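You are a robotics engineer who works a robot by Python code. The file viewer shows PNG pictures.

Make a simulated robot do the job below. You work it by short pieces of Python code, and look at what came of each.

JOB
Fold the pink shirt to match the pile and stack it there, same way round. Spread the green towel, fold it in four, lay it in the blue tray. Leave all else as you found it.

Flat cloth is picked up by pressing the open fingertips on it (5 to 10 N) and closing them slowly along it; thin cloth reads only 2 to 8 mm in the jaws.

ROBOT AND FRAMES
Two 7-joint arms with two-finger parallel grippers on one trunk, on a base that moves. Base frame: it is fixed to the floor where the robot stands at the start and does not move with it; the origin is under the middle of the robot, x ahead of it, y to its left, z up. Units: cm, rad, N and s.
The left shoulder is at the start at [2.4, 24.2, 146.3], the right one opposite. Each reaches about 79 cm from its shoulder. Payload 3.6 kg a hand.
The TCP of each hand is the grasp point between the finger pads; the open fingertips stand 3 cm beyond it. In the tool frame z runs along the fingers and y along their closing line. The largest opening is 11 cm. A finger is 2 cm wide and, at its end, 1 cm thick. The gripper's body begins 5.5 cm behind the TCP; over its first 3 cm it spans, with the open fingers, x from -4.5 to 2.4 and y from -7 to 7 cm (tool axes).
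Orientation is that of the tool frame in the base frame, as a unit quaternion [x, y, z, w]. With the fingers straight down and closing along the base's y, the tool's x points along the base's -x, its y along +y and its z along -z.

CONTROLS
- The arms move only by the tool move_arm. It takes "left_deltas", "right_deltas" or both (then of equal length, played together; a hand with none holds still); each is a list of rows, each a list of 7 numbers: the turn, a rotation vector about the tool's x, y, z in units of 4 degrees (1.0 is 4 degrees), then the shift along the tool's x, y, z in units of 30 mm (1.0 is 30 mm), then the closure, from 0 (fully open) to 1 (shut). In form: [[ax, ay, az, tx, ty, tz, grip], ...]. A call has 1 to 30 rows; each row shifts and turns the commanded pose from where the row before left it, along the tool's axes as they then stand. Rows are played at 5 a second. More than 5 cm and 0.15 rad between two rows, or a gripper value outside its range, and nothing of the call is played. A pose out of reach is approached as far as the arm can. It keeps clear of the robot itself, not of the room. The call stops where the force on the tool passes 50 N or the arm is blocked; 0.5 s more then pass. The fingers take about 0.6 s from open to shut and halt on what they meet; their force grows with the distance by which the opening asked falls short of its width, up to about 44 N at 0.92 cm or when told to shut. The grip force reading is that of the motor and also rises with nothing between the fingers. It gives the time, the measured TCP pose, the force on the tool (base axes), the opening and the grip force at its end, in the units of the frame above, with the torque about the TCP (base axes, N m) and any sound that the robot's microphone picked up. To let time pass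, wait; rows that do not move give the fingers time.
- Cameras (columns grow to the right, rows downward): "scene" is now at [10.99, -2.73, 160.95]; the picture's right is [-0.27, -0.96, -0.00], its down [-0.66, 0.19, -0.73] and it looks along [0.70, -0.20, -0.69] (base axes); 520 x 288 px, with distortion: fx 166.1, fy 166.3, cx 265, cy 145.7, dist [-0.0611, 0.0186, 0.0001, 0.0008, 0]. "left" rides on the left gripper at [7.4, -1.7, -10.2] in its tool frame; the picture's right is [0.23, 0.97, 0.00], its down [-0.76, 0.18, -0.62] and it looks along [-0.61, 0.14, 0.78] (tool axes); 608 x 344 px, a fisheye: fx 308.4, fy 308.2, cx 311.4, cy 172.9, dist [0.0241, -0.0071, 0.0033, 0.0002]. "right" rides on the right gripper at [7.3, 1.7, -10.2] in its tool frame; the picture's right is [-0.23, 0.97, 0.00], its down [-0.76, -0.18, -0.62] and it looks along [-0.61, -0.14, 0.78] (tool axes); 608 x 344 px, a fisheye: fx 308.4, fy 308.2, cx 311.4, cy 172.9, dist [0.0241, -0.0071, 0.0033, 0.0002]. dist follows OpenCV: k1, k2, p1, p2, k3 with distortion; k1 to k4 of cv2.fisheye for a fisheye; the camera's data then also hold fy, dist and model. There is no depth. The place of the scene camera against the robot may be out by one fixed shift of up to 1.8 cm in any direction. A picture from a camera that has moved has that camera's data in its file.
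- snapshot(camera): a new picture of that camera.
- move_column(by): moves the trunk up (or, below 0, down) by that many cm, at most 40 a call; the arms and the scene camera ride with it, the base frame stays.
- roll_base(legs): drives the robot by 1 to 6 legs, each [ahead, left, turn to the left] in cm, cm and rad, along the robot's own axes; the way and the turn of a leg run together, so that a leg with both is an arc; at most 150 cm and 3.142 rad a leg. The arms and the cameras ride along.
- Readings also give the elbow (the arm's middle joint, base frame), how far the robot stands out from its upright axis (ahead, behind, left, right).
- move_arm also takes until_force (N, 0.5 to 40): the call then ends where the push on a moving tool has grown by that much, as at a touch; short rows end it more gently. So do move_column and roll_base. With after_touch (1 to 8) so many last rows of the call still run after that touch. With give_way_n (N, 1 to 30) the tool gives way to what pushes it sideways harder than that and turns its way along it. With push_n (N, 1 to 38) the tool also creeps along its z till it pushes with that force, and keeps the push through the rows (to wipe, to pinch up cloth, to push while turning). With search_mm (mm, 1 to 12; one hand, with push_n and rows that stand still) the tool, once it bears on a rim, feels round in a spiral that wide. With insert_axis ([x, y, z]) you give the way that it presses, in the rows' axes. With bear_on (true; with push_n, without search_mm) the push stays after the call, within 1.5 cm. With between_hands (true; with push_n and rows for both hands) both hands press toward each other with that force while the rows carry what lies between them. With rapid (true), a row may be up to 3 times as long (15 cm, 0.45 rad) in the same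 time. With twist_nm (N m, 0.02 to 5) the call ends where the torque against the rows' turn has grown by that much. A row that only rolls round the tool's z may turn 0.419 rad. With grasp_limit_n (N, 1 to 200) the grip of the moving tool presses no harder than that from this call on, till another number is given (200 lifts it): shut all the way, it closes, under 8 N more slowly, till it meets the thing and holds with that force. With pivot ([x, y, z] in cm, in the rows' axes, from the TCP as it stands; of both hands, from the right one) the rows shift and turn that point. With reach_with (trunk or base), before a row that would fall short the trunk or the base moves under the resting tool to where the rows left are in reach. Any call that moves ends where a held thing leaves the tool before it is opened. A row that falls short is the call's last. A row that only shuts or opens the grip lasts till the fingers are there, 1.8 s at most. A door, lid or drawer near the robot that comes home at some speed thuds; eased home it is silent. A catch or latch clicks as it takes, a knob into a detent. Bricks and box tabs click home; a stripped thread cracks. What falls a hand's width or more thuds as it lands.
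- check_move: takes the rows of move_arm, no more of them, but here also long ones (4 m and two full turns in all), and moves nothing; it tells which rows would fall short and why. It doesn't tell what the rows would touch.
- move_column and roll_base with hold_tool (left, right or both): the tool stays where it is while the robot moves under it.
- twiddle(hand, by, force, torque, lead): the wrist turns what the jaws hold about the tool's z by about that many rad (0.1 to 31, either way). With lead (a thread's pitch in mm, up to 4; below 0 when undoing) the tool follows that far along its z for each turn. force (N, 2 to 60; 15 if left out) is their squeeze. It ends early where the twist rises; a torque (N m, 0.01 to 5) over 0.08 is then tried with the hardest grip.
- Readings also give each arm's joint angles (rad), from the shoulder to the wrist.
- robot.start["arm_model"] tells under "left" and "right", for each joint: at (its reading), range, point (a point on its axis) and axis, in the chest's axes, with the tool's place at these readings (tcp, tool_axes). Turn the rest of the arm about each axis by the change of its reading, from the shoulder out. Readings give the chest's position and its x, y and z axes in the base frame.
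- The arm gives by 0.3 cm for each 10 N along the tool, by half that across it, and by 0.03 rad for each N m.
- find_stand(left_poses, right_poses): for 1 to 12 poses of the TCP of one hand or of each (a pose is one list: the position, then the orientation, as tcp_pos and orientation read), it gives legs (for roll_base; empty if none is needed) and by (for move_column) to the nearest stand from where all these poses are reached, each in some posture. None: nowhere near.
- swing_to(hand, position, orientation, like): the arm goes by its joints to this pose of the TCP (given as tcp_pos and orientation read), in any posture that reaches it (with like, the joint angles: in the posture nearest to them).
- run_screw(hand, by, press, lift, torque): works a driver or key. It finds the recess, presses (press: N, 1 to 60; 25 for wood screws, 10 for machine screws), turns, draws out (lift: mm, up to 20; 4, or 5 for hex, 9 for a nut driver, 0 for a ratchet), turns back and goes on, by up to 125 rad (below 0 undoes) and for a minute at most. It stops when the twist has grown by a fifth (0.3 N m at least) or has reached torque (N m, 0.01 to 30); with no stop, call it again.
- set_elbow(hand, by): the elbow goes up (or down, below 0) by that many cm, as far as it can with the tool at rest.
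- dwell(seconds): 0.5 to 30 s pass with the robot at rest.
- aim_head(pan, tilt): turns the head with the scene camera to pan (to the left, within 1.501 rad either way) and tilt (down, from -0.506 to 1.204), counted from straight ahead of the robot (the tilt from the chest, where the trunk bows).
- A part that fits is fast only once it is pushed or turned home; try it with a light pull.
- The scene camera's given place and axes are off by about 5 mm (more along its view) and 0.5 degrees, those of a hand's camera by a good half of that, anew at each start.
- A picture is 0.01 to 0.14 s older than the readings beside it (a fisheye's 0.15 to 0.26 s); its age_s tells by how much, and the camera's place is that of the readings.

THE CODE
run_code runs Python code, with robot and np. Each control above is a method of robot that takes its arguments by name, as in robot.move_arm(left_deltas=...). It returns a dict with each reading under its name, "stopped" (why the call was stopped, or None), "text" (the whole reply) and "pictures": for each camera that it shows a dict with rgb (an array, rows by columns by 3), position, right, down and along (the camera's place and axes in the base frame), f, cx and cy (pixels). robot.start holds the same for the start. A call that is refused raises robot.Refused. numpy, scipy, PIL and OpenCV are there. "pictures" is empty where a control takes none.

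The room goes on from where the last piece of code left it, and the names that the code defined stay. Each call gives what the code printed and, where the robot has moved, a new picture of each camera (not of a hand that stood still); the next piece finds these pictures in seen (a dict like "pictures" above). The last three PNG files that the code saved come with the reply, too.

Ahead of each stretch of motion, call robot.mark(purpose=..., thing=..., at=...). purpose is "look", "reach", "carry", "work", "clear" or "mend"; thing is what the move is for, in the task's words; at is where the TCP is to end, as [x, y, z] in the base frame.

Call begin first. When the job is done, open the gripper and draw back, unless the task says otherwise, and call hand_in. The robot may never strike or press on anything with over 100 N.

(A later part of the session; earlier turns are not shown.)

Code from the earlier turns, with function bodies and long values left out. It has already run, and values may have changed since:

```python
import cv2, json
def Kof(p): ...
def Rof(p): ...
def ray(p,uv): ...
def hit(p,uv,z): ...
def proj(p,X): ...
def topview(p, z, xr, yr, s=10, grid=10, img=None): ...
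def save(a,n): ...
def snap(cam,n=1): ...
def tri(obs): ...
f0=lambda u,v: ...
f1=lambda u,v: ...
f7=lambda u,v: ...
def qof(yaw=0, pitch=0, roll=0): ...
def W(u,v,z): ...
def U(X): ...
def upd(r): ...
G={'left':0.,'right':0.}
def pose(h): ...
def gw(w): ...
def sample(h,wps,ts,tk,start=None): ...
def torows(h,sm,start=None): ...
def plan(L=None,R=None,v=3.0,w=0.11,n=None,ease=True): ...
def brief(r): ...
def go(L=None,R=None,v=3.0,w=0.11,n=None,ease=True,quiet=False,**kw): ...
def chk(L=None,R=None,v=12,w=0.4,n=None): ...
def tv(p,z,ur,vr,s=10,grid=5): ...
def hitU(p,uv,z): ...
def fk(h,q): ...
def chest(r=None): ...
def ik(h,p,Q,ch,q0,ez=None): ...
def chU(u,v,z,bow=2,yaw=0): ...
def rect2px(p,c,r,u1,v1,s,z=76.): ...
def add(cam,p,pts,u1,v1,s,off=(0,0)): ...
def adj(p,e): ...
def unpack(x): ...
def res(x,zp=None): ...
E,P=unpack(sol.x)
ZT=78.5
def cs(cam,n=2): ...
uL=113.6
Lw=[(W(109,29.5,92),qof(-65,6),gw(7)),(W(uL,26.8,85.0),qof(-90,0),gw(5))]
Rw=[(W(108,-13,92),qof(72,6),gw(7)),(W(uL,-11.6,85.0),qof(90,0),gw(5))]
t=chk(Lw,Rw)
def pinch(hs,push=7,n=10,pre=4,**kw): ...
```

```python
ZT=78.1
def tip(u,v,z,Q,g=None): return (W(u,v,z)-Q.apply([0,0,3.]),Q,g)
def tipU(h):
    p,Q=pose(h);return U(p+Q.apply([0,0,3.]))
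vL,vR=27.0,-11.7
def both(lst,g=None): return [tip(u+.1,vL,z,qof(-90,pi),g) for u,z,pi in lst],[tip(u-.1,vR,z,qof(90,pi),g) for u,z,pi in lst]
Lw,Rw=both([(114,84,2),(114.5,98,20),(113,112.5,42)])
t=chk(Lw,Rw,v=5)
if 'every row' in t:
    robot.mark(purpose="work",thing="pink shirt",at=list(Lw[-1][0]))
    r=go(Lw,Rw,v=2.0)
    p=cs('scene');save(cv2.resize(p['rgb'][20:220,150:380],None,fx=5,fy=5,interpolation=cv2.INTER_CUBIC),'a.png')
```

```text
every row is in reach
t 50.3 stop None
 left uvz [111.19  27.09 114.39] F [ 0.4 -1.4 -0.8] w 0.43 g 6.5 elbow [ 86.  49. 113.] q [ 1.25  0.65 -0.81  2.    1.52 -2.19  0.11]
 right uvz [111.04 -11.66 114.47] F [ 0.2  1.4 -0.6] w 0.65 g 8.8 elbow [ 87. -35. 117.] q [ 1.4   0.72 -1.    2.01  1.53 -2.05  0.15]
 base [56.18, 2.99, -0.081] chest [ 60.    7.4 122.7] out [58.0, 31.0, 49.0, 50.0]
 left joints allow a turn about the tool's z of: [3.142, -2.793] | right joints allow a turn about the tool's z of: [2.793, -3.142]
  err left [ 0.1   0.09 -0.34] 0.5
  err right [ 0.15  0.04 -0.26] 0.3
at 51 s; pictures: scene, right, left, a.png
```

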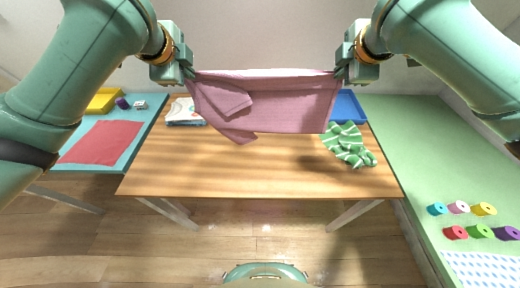

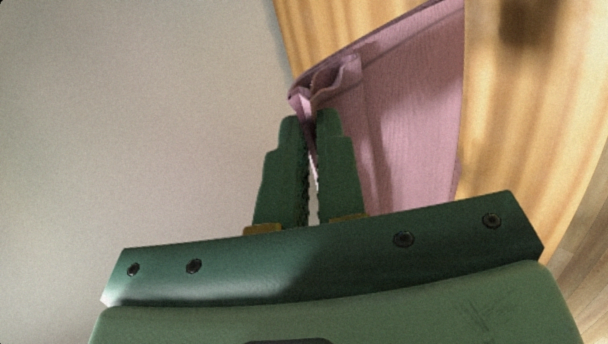

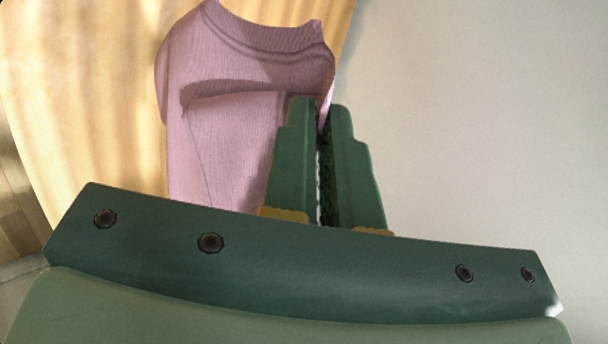

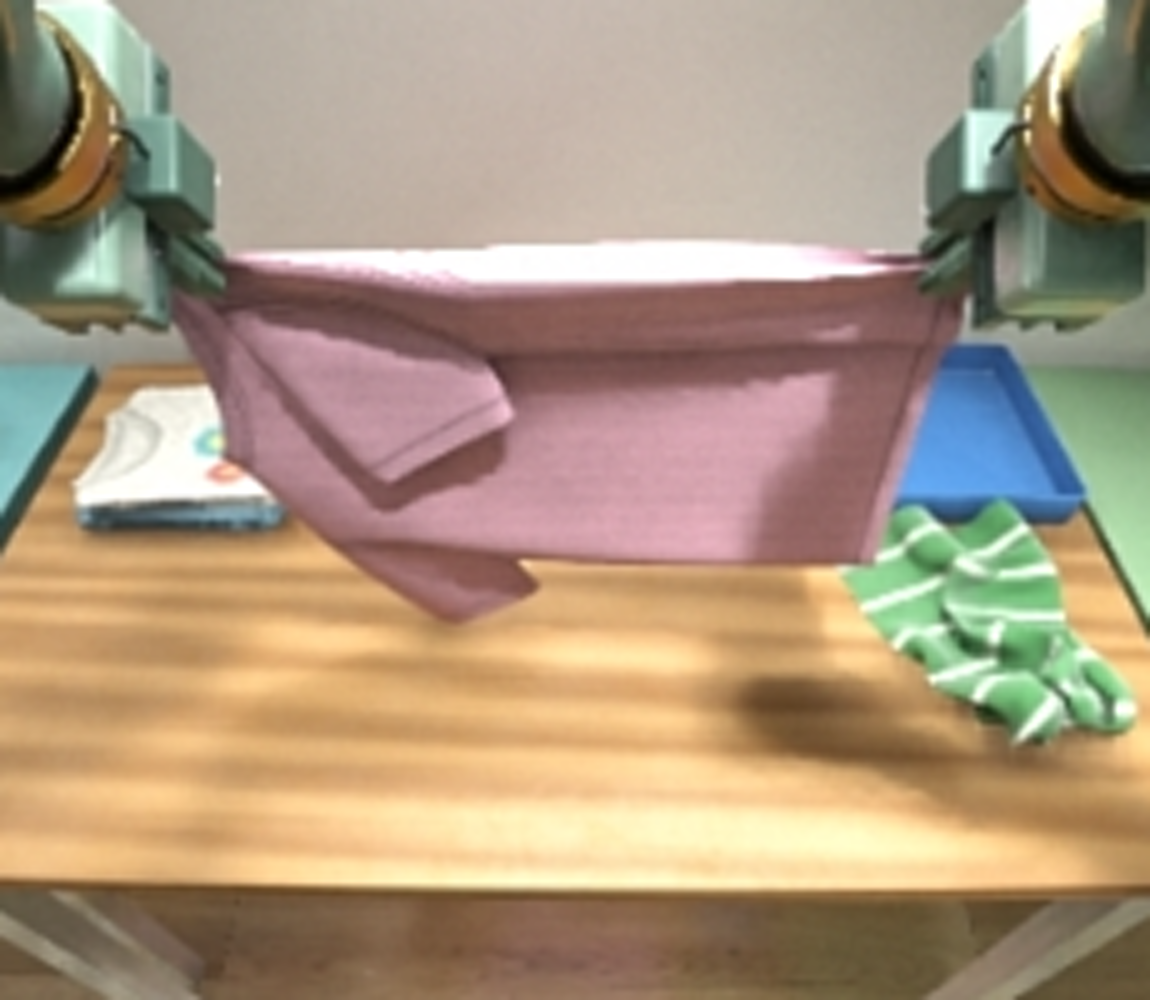

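```python
def hitplane(p,uv,ax,val):
    o=U(p['position']);d=U(ray(p,uv));t=(val-o[ax])/d[:,ax];return (o+d*t[:,None]).round(1)
pD={k:cs(k,3) for k in ('scene','left','right')}
f5=lambda u,v:(150+(u+.5)/5-.5,20+(v+.5)/5-.5)
pts=[f5(455,622),f5(540,592),f5(520,560),f5(872,562),f5(385,482),f5(515,412),f5(500,355),f5(920,345),f5(700,348)]
for uu in (112,113.5,115): print(uu,hitplane(pD['scene'],pts,0,uu).tolist())
print(tipU('left'),tipU('right'))
save(cv2.resize(pD['right']['rgb'][0:240,240:520],None,fx=4,fy=4,interpolation=cv2.INTER_CUBIC),'a.png')
save(cv2.resize(pD['left']['rgb'][0:240,120:400],None,fx=4,fy=4,interpolation=cv2.INTER_CUBIC),'b.png')
```

```text
112 [[112.0, 17.1, 83.0], [112.0, 10.3, 86.7], [112.0, 11.6, 90.2], [112.0, -13.8, 90.2], [112.0, 20.0, 97.7], [112.0, 11.2, 103.2], [112.0, 11.8, 107.2], [112.0, -11.4, 108.0], [112.0, 0.7, 107.7]]
113.5 [[113.5, 17.4, 81.0], [113.5, 10.4, 84.9], [113.5, 11.7, 88.6], [113.5, -14.6, 88.5], [113.5, 20.4, 96.3], [113.5, 11.4, 102.1], [113.5, 12.0, 106.1], [113.5, -12.2, 107.1], [113.5, 0.5, 106.7]]
115 [[115.0, 17.8, 79.1], [115.0, 10.5, 83.1], [115.0, 11.9, 86.9], [115.0, -15.4, 86.9], [115.0, 20.9, 94.9], [115.0, 11.5, 100.9], [115.0, 12.2, 105.1], [115.0, -12.9, 106.1], [115.0, 0.2, 105.7]]
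[113.19488466  27.06792616 112.15407294] [113.04074953 -11.65418458 112.23597034]
at 51 s; pictures: a.png, b.png
```

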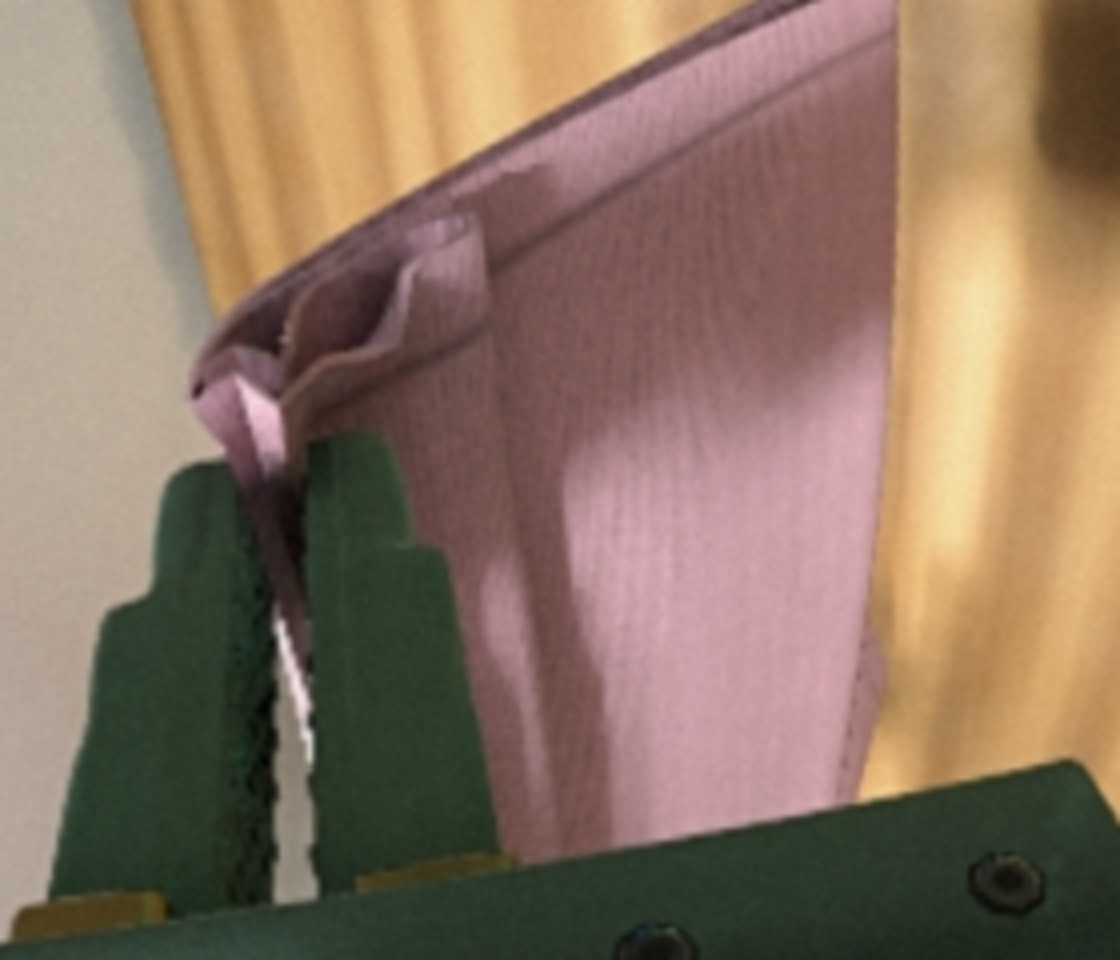

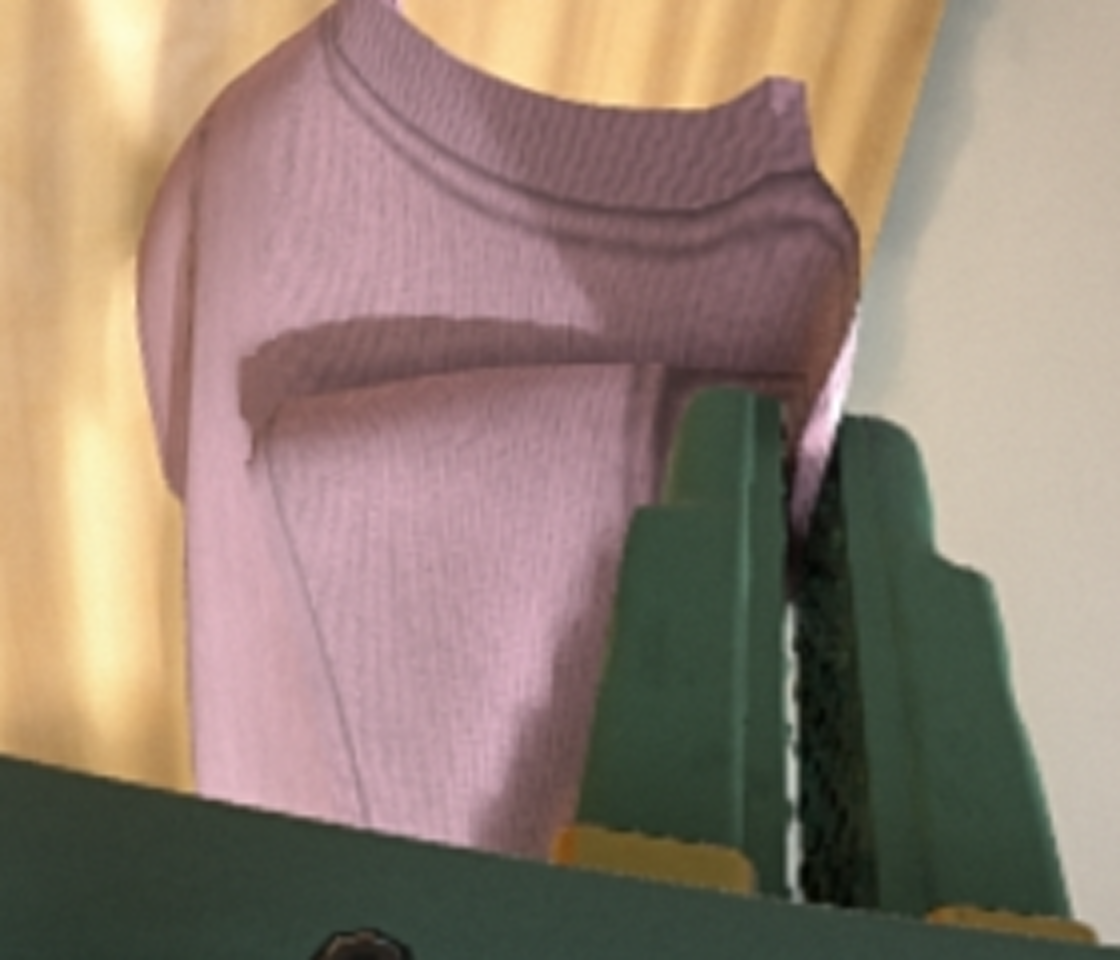

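```python
Lw,Rw=both([(117.5,110.3,42),(124.5,102.5,40),(131,94.7,38)])
t=chk(Lw,Rw,v=5)
if 'every row' in t:
    robot.mark(purpose="work",thing="pink shirt",at=list(Lw[-1][0]))
    r=go(Lw,Rw,v=1.6)
    pE={k:cs(k,3) for k in ('scene','left','right')}
    save(cv2.resize(pE['scene']['rgb'][60:200,170:360],None,fx=7,fy=7,interpolation=cv2.INTER_CUBIC),'a.png')
    print(tipU('left'),tipU('right'))
```

```text
every row is in reach
t 55.8 stop None
 left uvz [129.27  27.14  97.03] F [ 0.5 -1.8 -0.4] w 0.43 g 6.5 elbow [ 90.  37. 111.] q [ 1.24  0.26 -0.9   0.88  0.94 -1.27 -0.71]
 right uvz [128.97 -11.82  97.11] F [ 0.1  1.7 -0.4] w 0.65 g 8.5 elbow [ 91. -24. 112.] q [ 1.28  0.3  -1.06  0.92  1.02 -1.24 -0.64]
 base [56.18, 2.99, -0.081] chest [ 60.    7.4 122.7] out [76.0, 31.0, 38.0, 39.0]
 left joints allow a turn about the tool's z of: [2.443, -4.538] | right joints allow a turn about the tool's z of: [4.538, -2.443]
  err left [ 0.02  0.14 -0.03] 0.4
  err right [-0.08 -0.12  0.05] 0.4
[131.12507093  27.15909443  94.67127591] [130.82607803 -11.8229011   94.75218408]
at 56 s; pictures: scene, right, left, a.png
```

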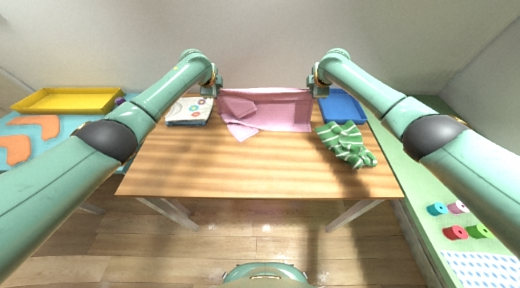

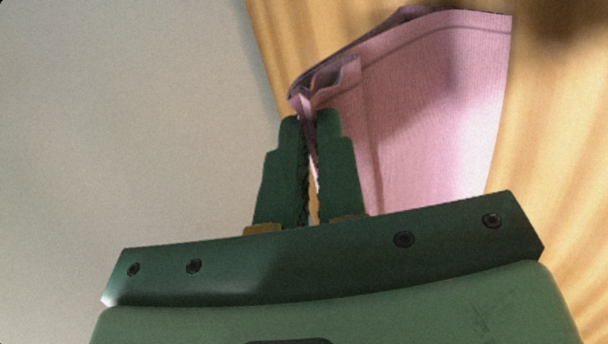

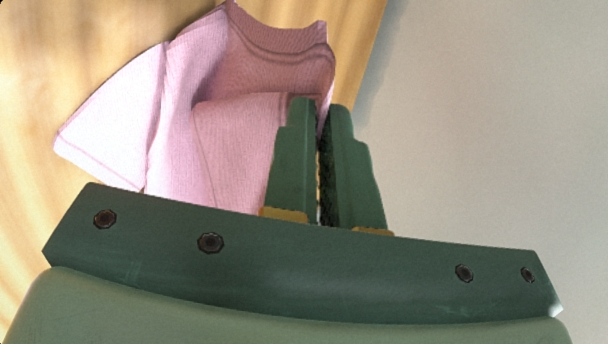

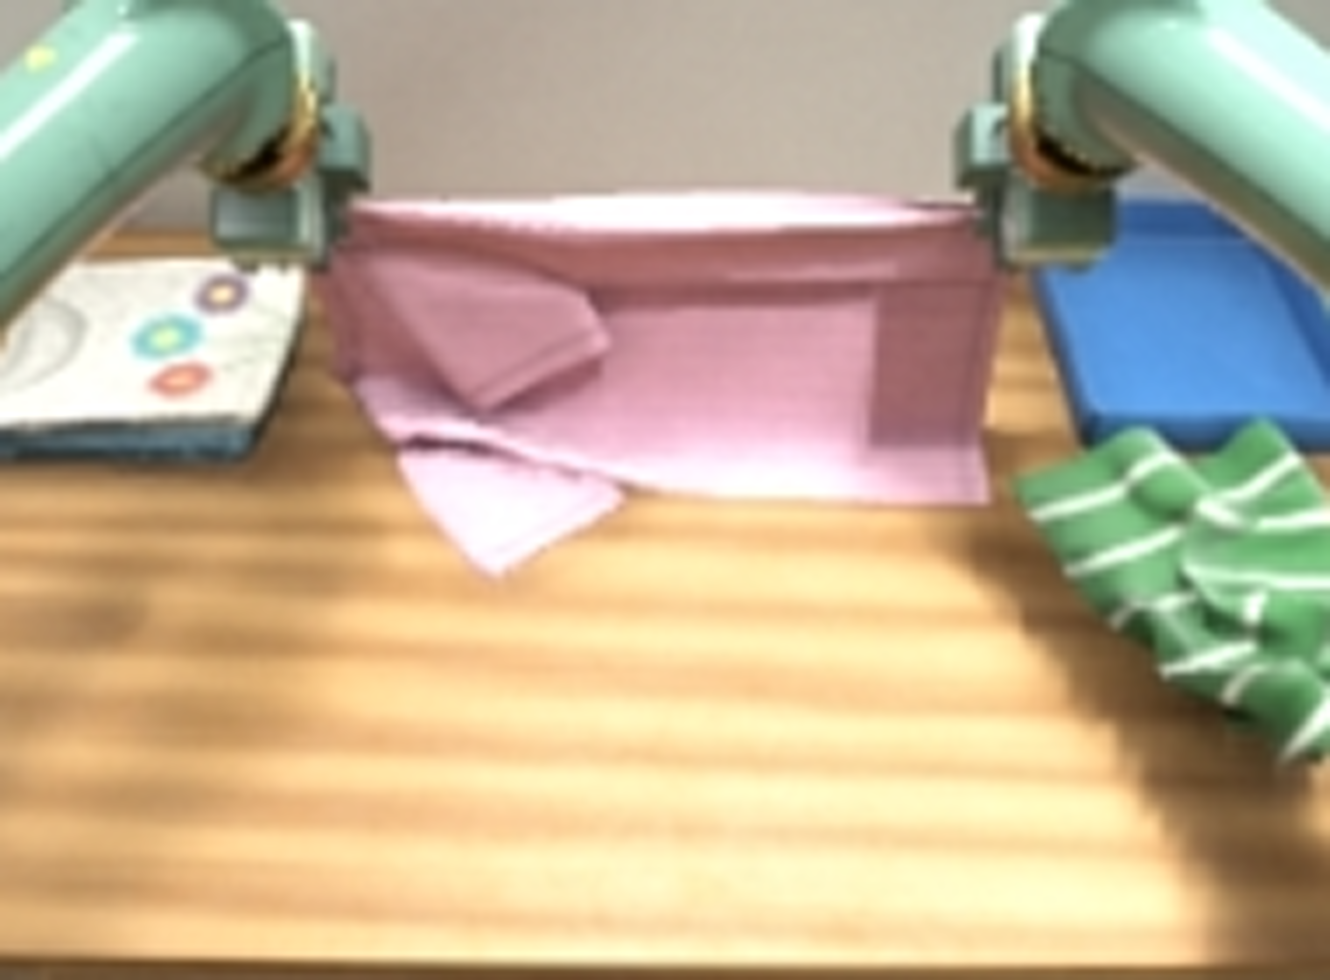

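```python
a=tv(pE['left'],ZT+.2,(108,140),(0,36),20,2);b=tv(pE['right'],ZT+.2,(108,140),(-20,16),20,2)
save(np.hstack([a,b]),'a.png')
save(tv(pE['scene'],ZT+.2,(105,145),(-20,38),22,2),'b.png')
save(cv2.resize(pE['left']['rgb'][0:240,30:400],None,fx=4,fy=4,interpolation=cv2.INTER_CUBIC),'c.png')
```

```text
at 56 s; pictures: a.png, b.png, c.png
```

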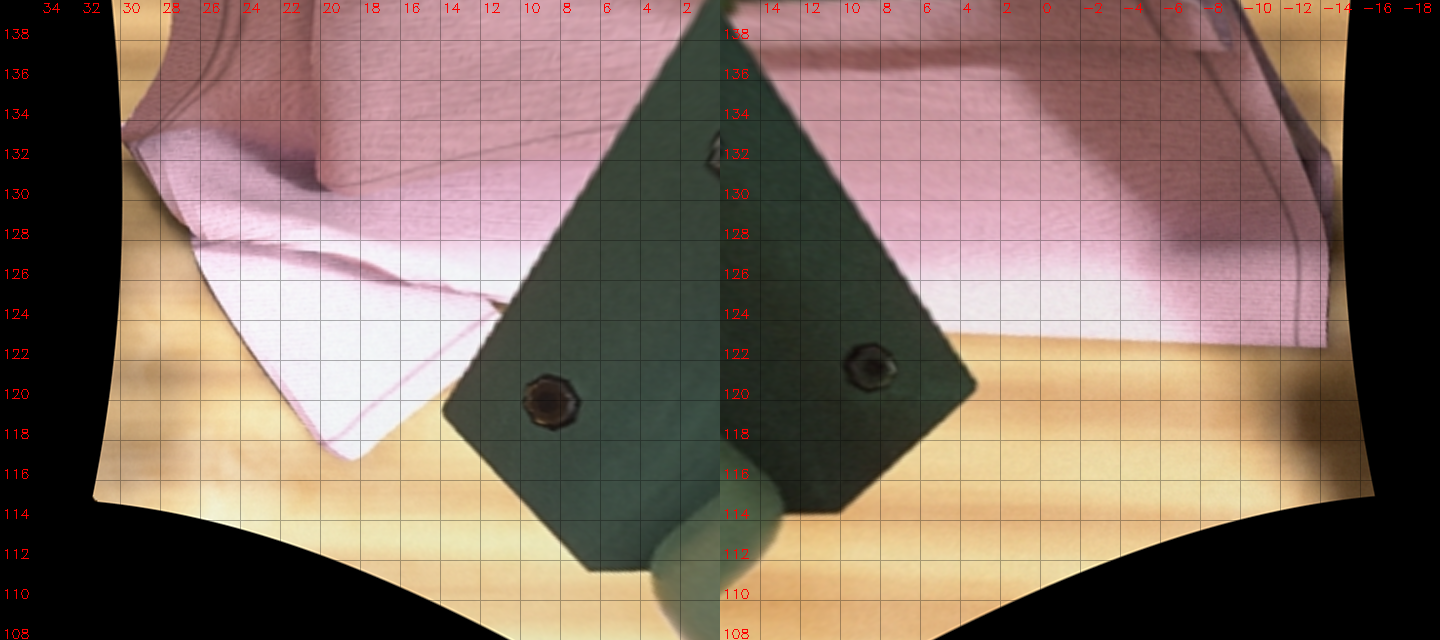

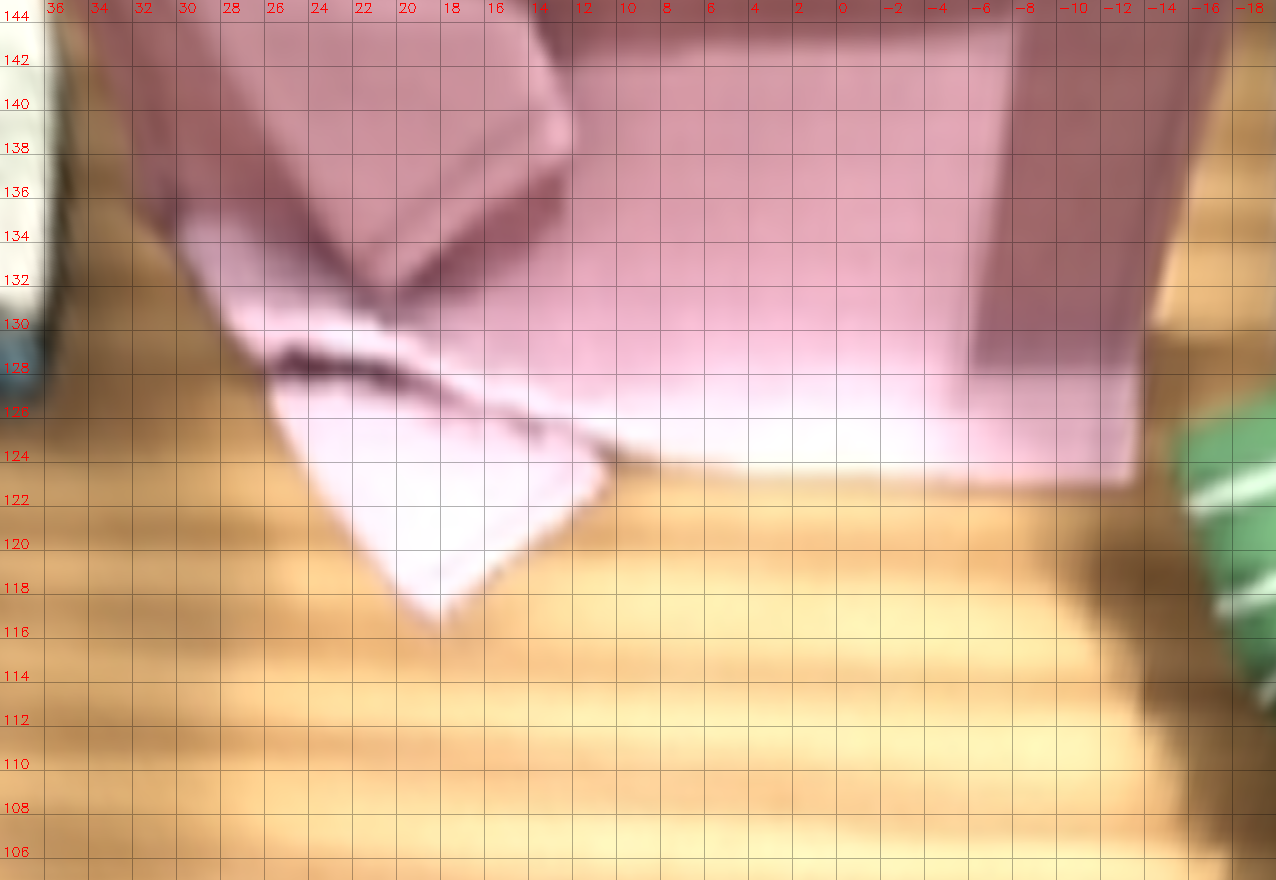

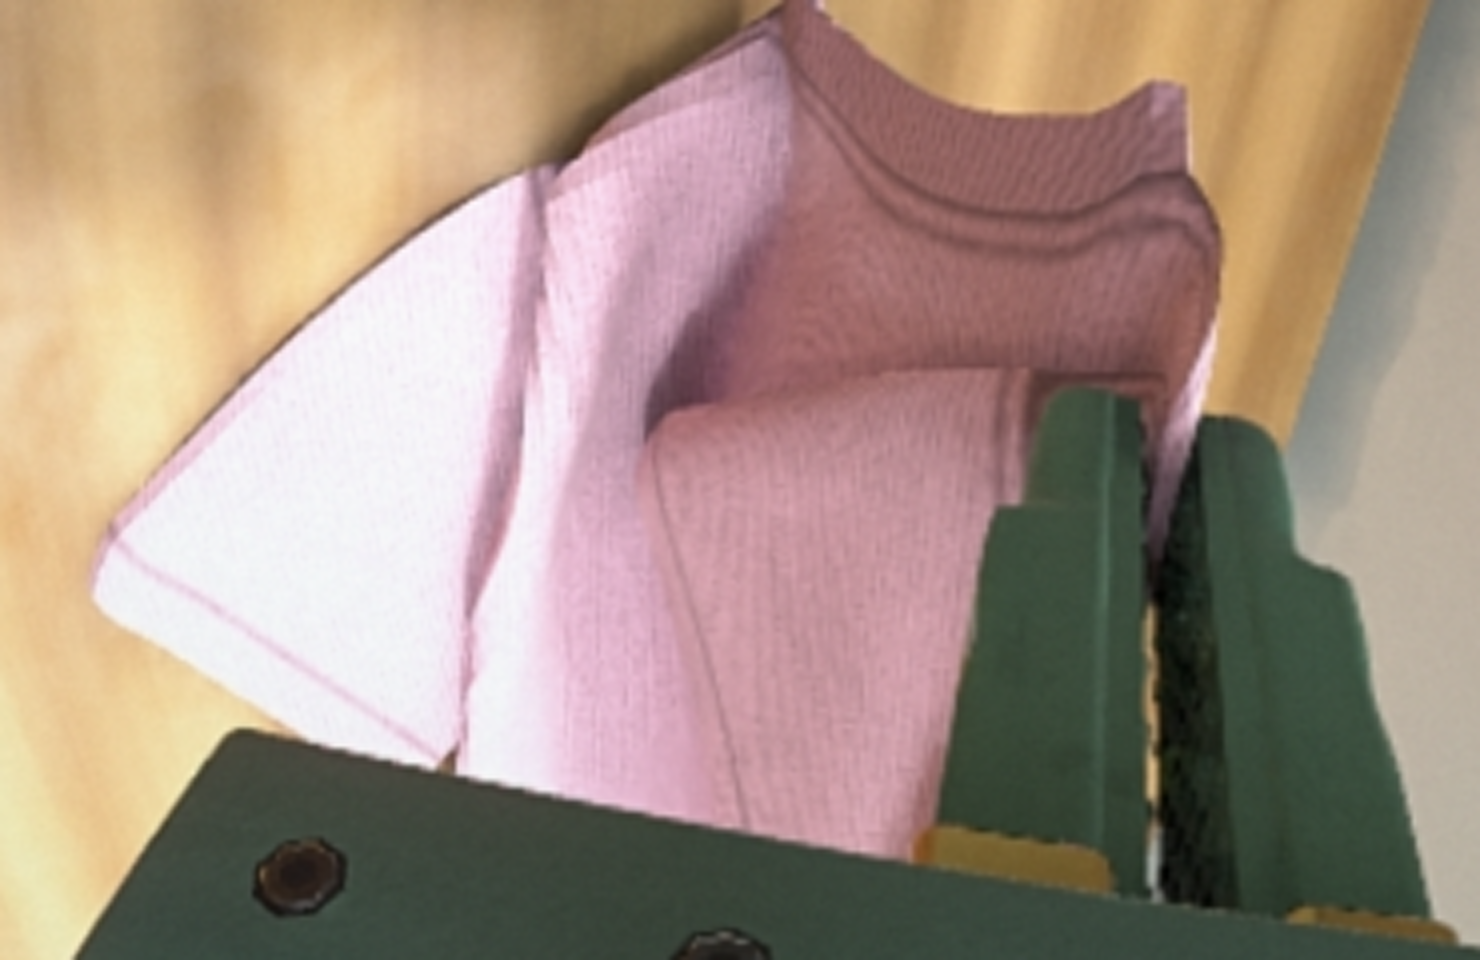

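```python
Lw,Rw=both([(135.5,95.2,50)])
t=chk(Lw,Rw,v=5)
if 'every row' in t:
    robot.mark(purpose="work",thing="pink shirt",at=list(Lw[-1][0]))
    r=go(Lw,Rw,v=1.2,w=0.06)
    pE={k:cs(k,3) for k in ('scene','left','right')}
    a=tv(pE['left'],ZT+.2,(108,140),(0,36),20,2);b=tv(pE['right'],ZT+.2,(108,140),(-20,16),20,2)
    save(np.hstack([a,b]),'a.png')
    save(tv(pE['scene'],ZT+.2,(105,145),(-20,38),22,2),'b.png')
```

```text
every row is in reach
t 58.4 stop None
 left uvz [133.3   27.04  97.17] F [ 0.5 -1.7 -0.7] w 0.43 g 6.8 elbow [ 91.  35. 112.] q [ 1.27  0.19 -0.95  0.68  0.74 -0.89 -0.8 ]
 right uvz [133.12 -11.7   97.05] F [-0.   1.4  0. ] w 0.63 g 7.4 elbow [ 91. -21. 112.] q [ 1.3   0.22 -1.09  0.71  0.8  -0.88 -0.71]
 base [56.18, 2.99, -0.081] chest [ 60.    7.4 122.7] out [81.0, 31.0, 35.0, 36.0]
 left joints allow a turn about the tool's z of: [2.443, -4.887] | right joints allow a turn about the tool's z of: [4.712, -2.443]
  err left [0.   0.04 0.04] 0.4
  err right [ 0.01  0.   -0.08] 0.3
at 59 s; pictures: scene, right, left, a.png, b.png
```

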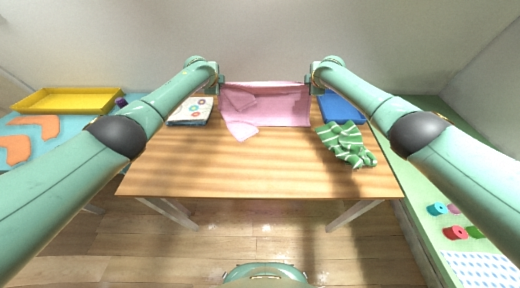

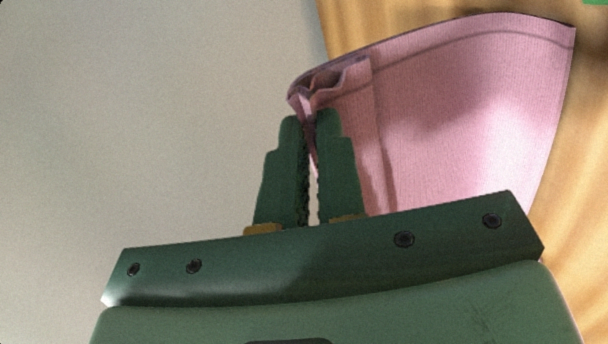

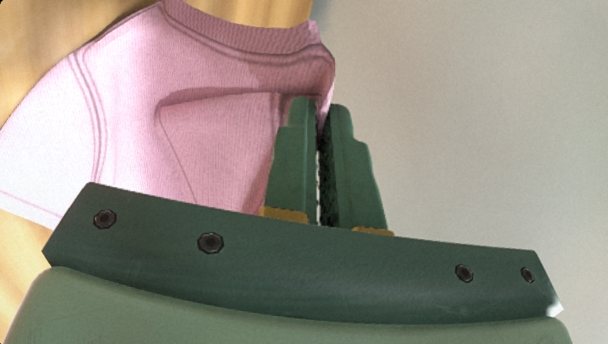

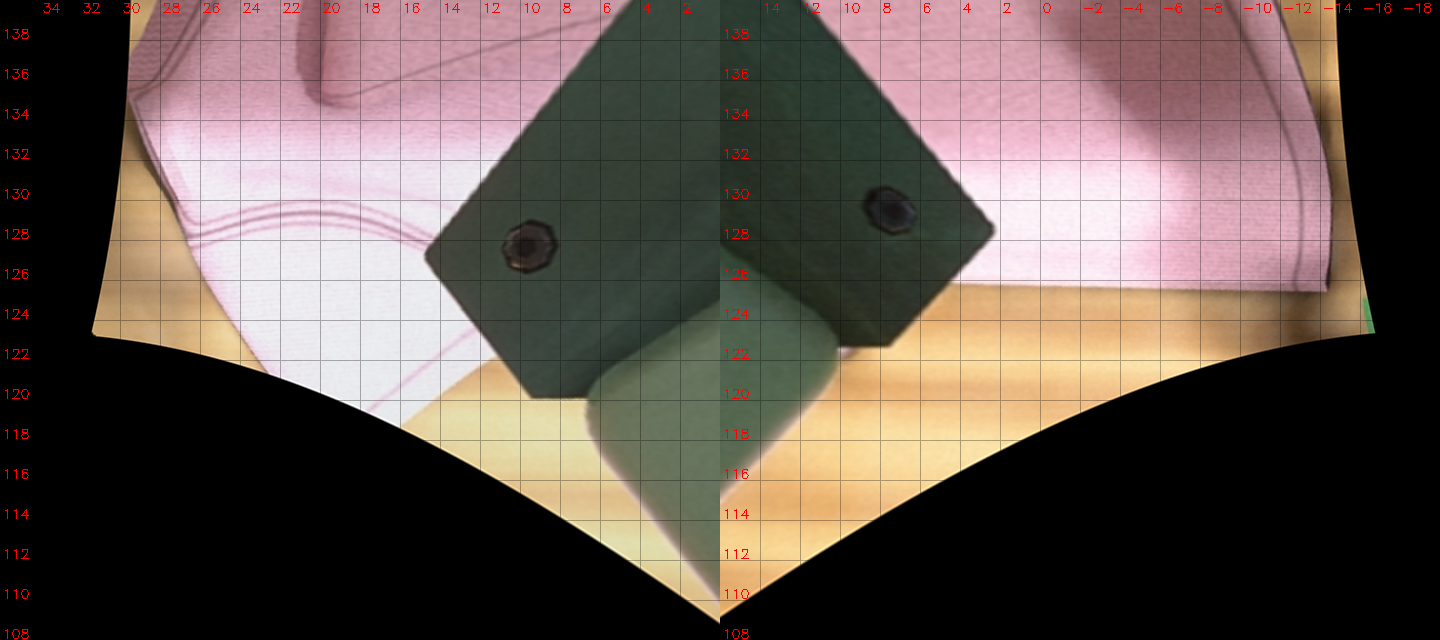

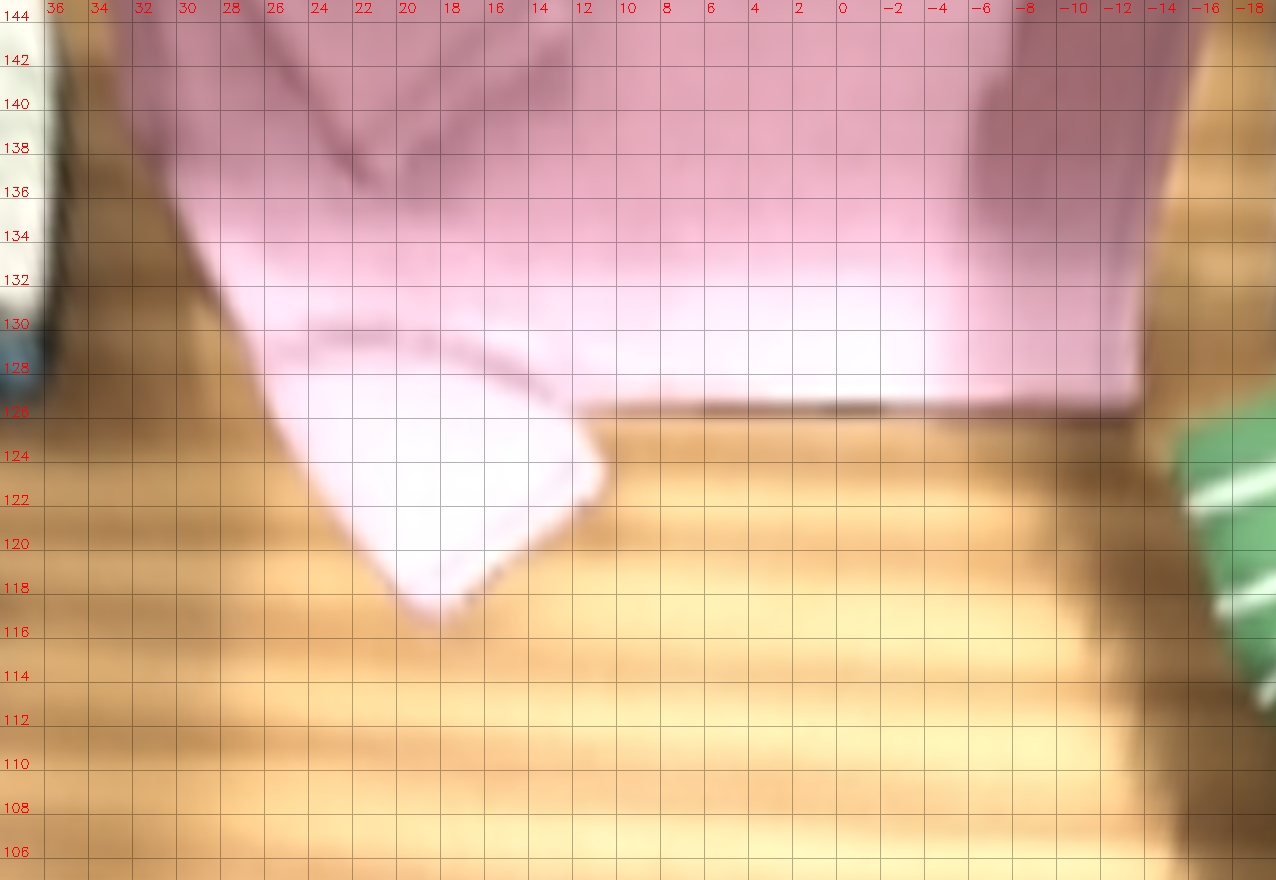

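```python
Lw,Rw=both([(132.6,94.0,49),(129.8,91.7,48),(123.5,86.0,45),(119.5,82.0,43),(117.2,80.2,42)])
t=chk(Lw,Rw,v=5)
if 'every row' in t:
    robot.mark(purpose="work",thing="pink shirt",at=list(Lw[-1][0]))
    r=go(Lw,Rw,v=1.3,w=0.06)
    pF={k:cs(k,3) for k in ('scene','left','right')}
    a=tv(pF['left'],ZT+.8,(108,140),(0,36),20,2);b=tv(pF['right'],ZT+.8,(108,140),(-20,16),20,2)
    save(np.hstack([a,b]),'a.png')
    save(tv(pF['scene'],ZT+.8,(105,145),(-20,38),22,2),'b.png')
    print(tipU('left'),tipU('right'))
```

```text
every row is in reach
t 63.1 stop None
 left uvz [115.24  26.89  82.46] F [ 0.9 -0.8 -0.4] w 0.43 g 5.9 elbow [ 80.  44. 100.] q [ 0.73  0.5  -0.96  1.47  0.54 -1.18 -0.34]
 right uvz [115.01 -11.57  82.46] F [ 0.4  0.9 -0.3] w 0.63 g 7.5 elbow [ 81. -31. 102.] q [ 0.83  0.55 -1.13  1.48  0.56 -1.16 -0.2 ]
 base [56.18, 2.99, -0.081] chest [ 60.    7.4 122.8] out [62.0, 31.0, 45.0, 46.0]
 left joints allow a turn about the tool's z of: [3.84, -2.967] | right joints allow a turn about the tool's z of: [3.316, -3.84]
  err left [-0.05 -0.11  0.03] 0.0
  err right [-0.08  0.13  0.03] 0.3
[117.25304404  26.88926696  80.23138774] [117.02305464 -11.56556737  80.23206787]
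at 63 s; pictures: scene, right, left, a.png, b.png
```

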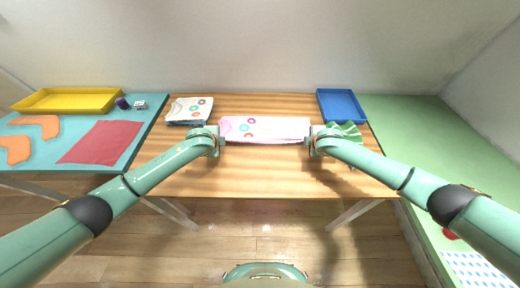

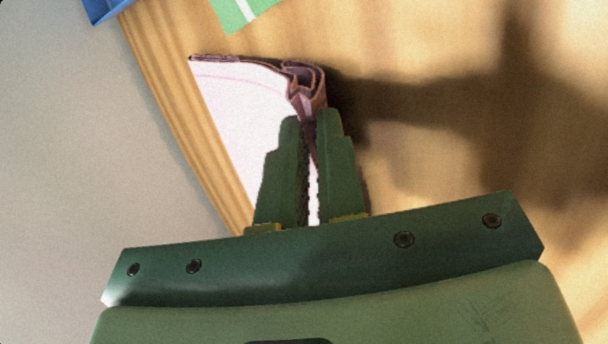

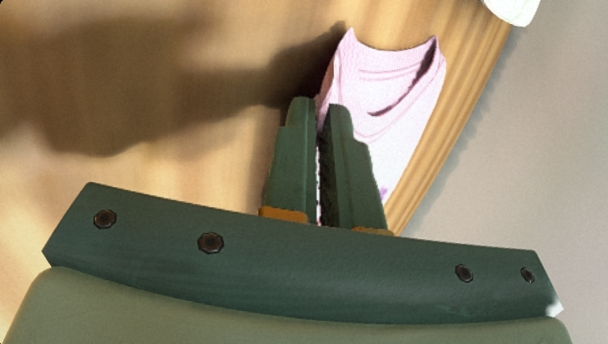

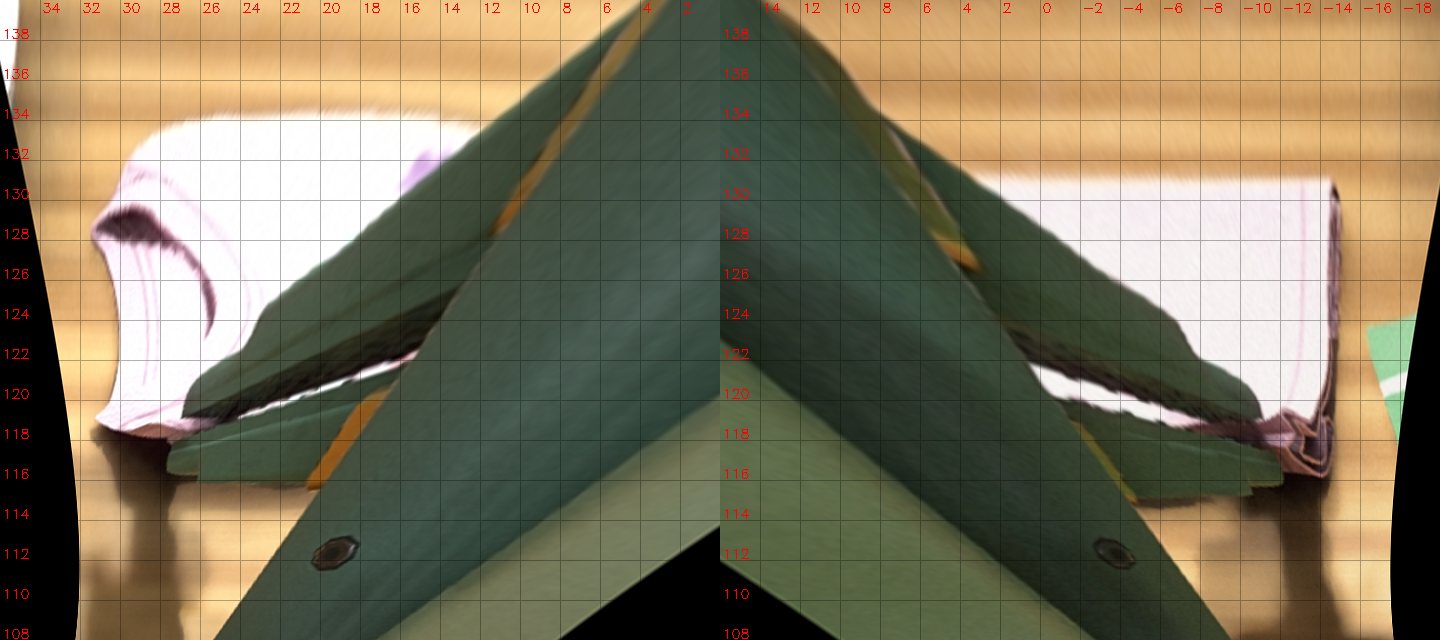

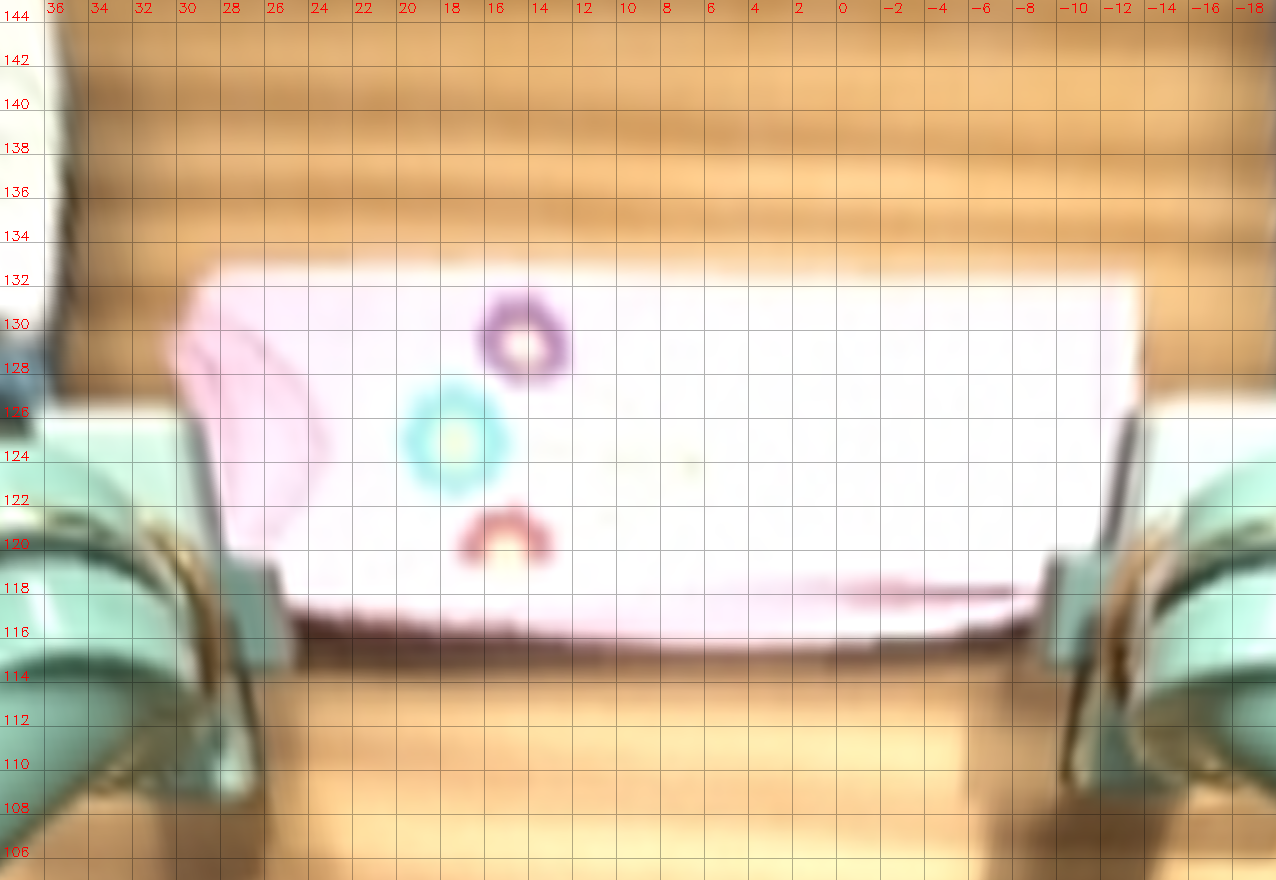

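```python
save(cv2.resize(pF['right']['rgb'][20:180,170:400],None,fx=6,fy=6,interpolation=cv2.INTER_CUBIC),'a.png')
save(cv2.resize(pF['left']['rgb'][0:180,250:480],None,fx=6,fy=6,interpolation=cv2.INTER_CUBIC),'b.png')
```

```text
at 63 s; pictures: a.png, b.png
```

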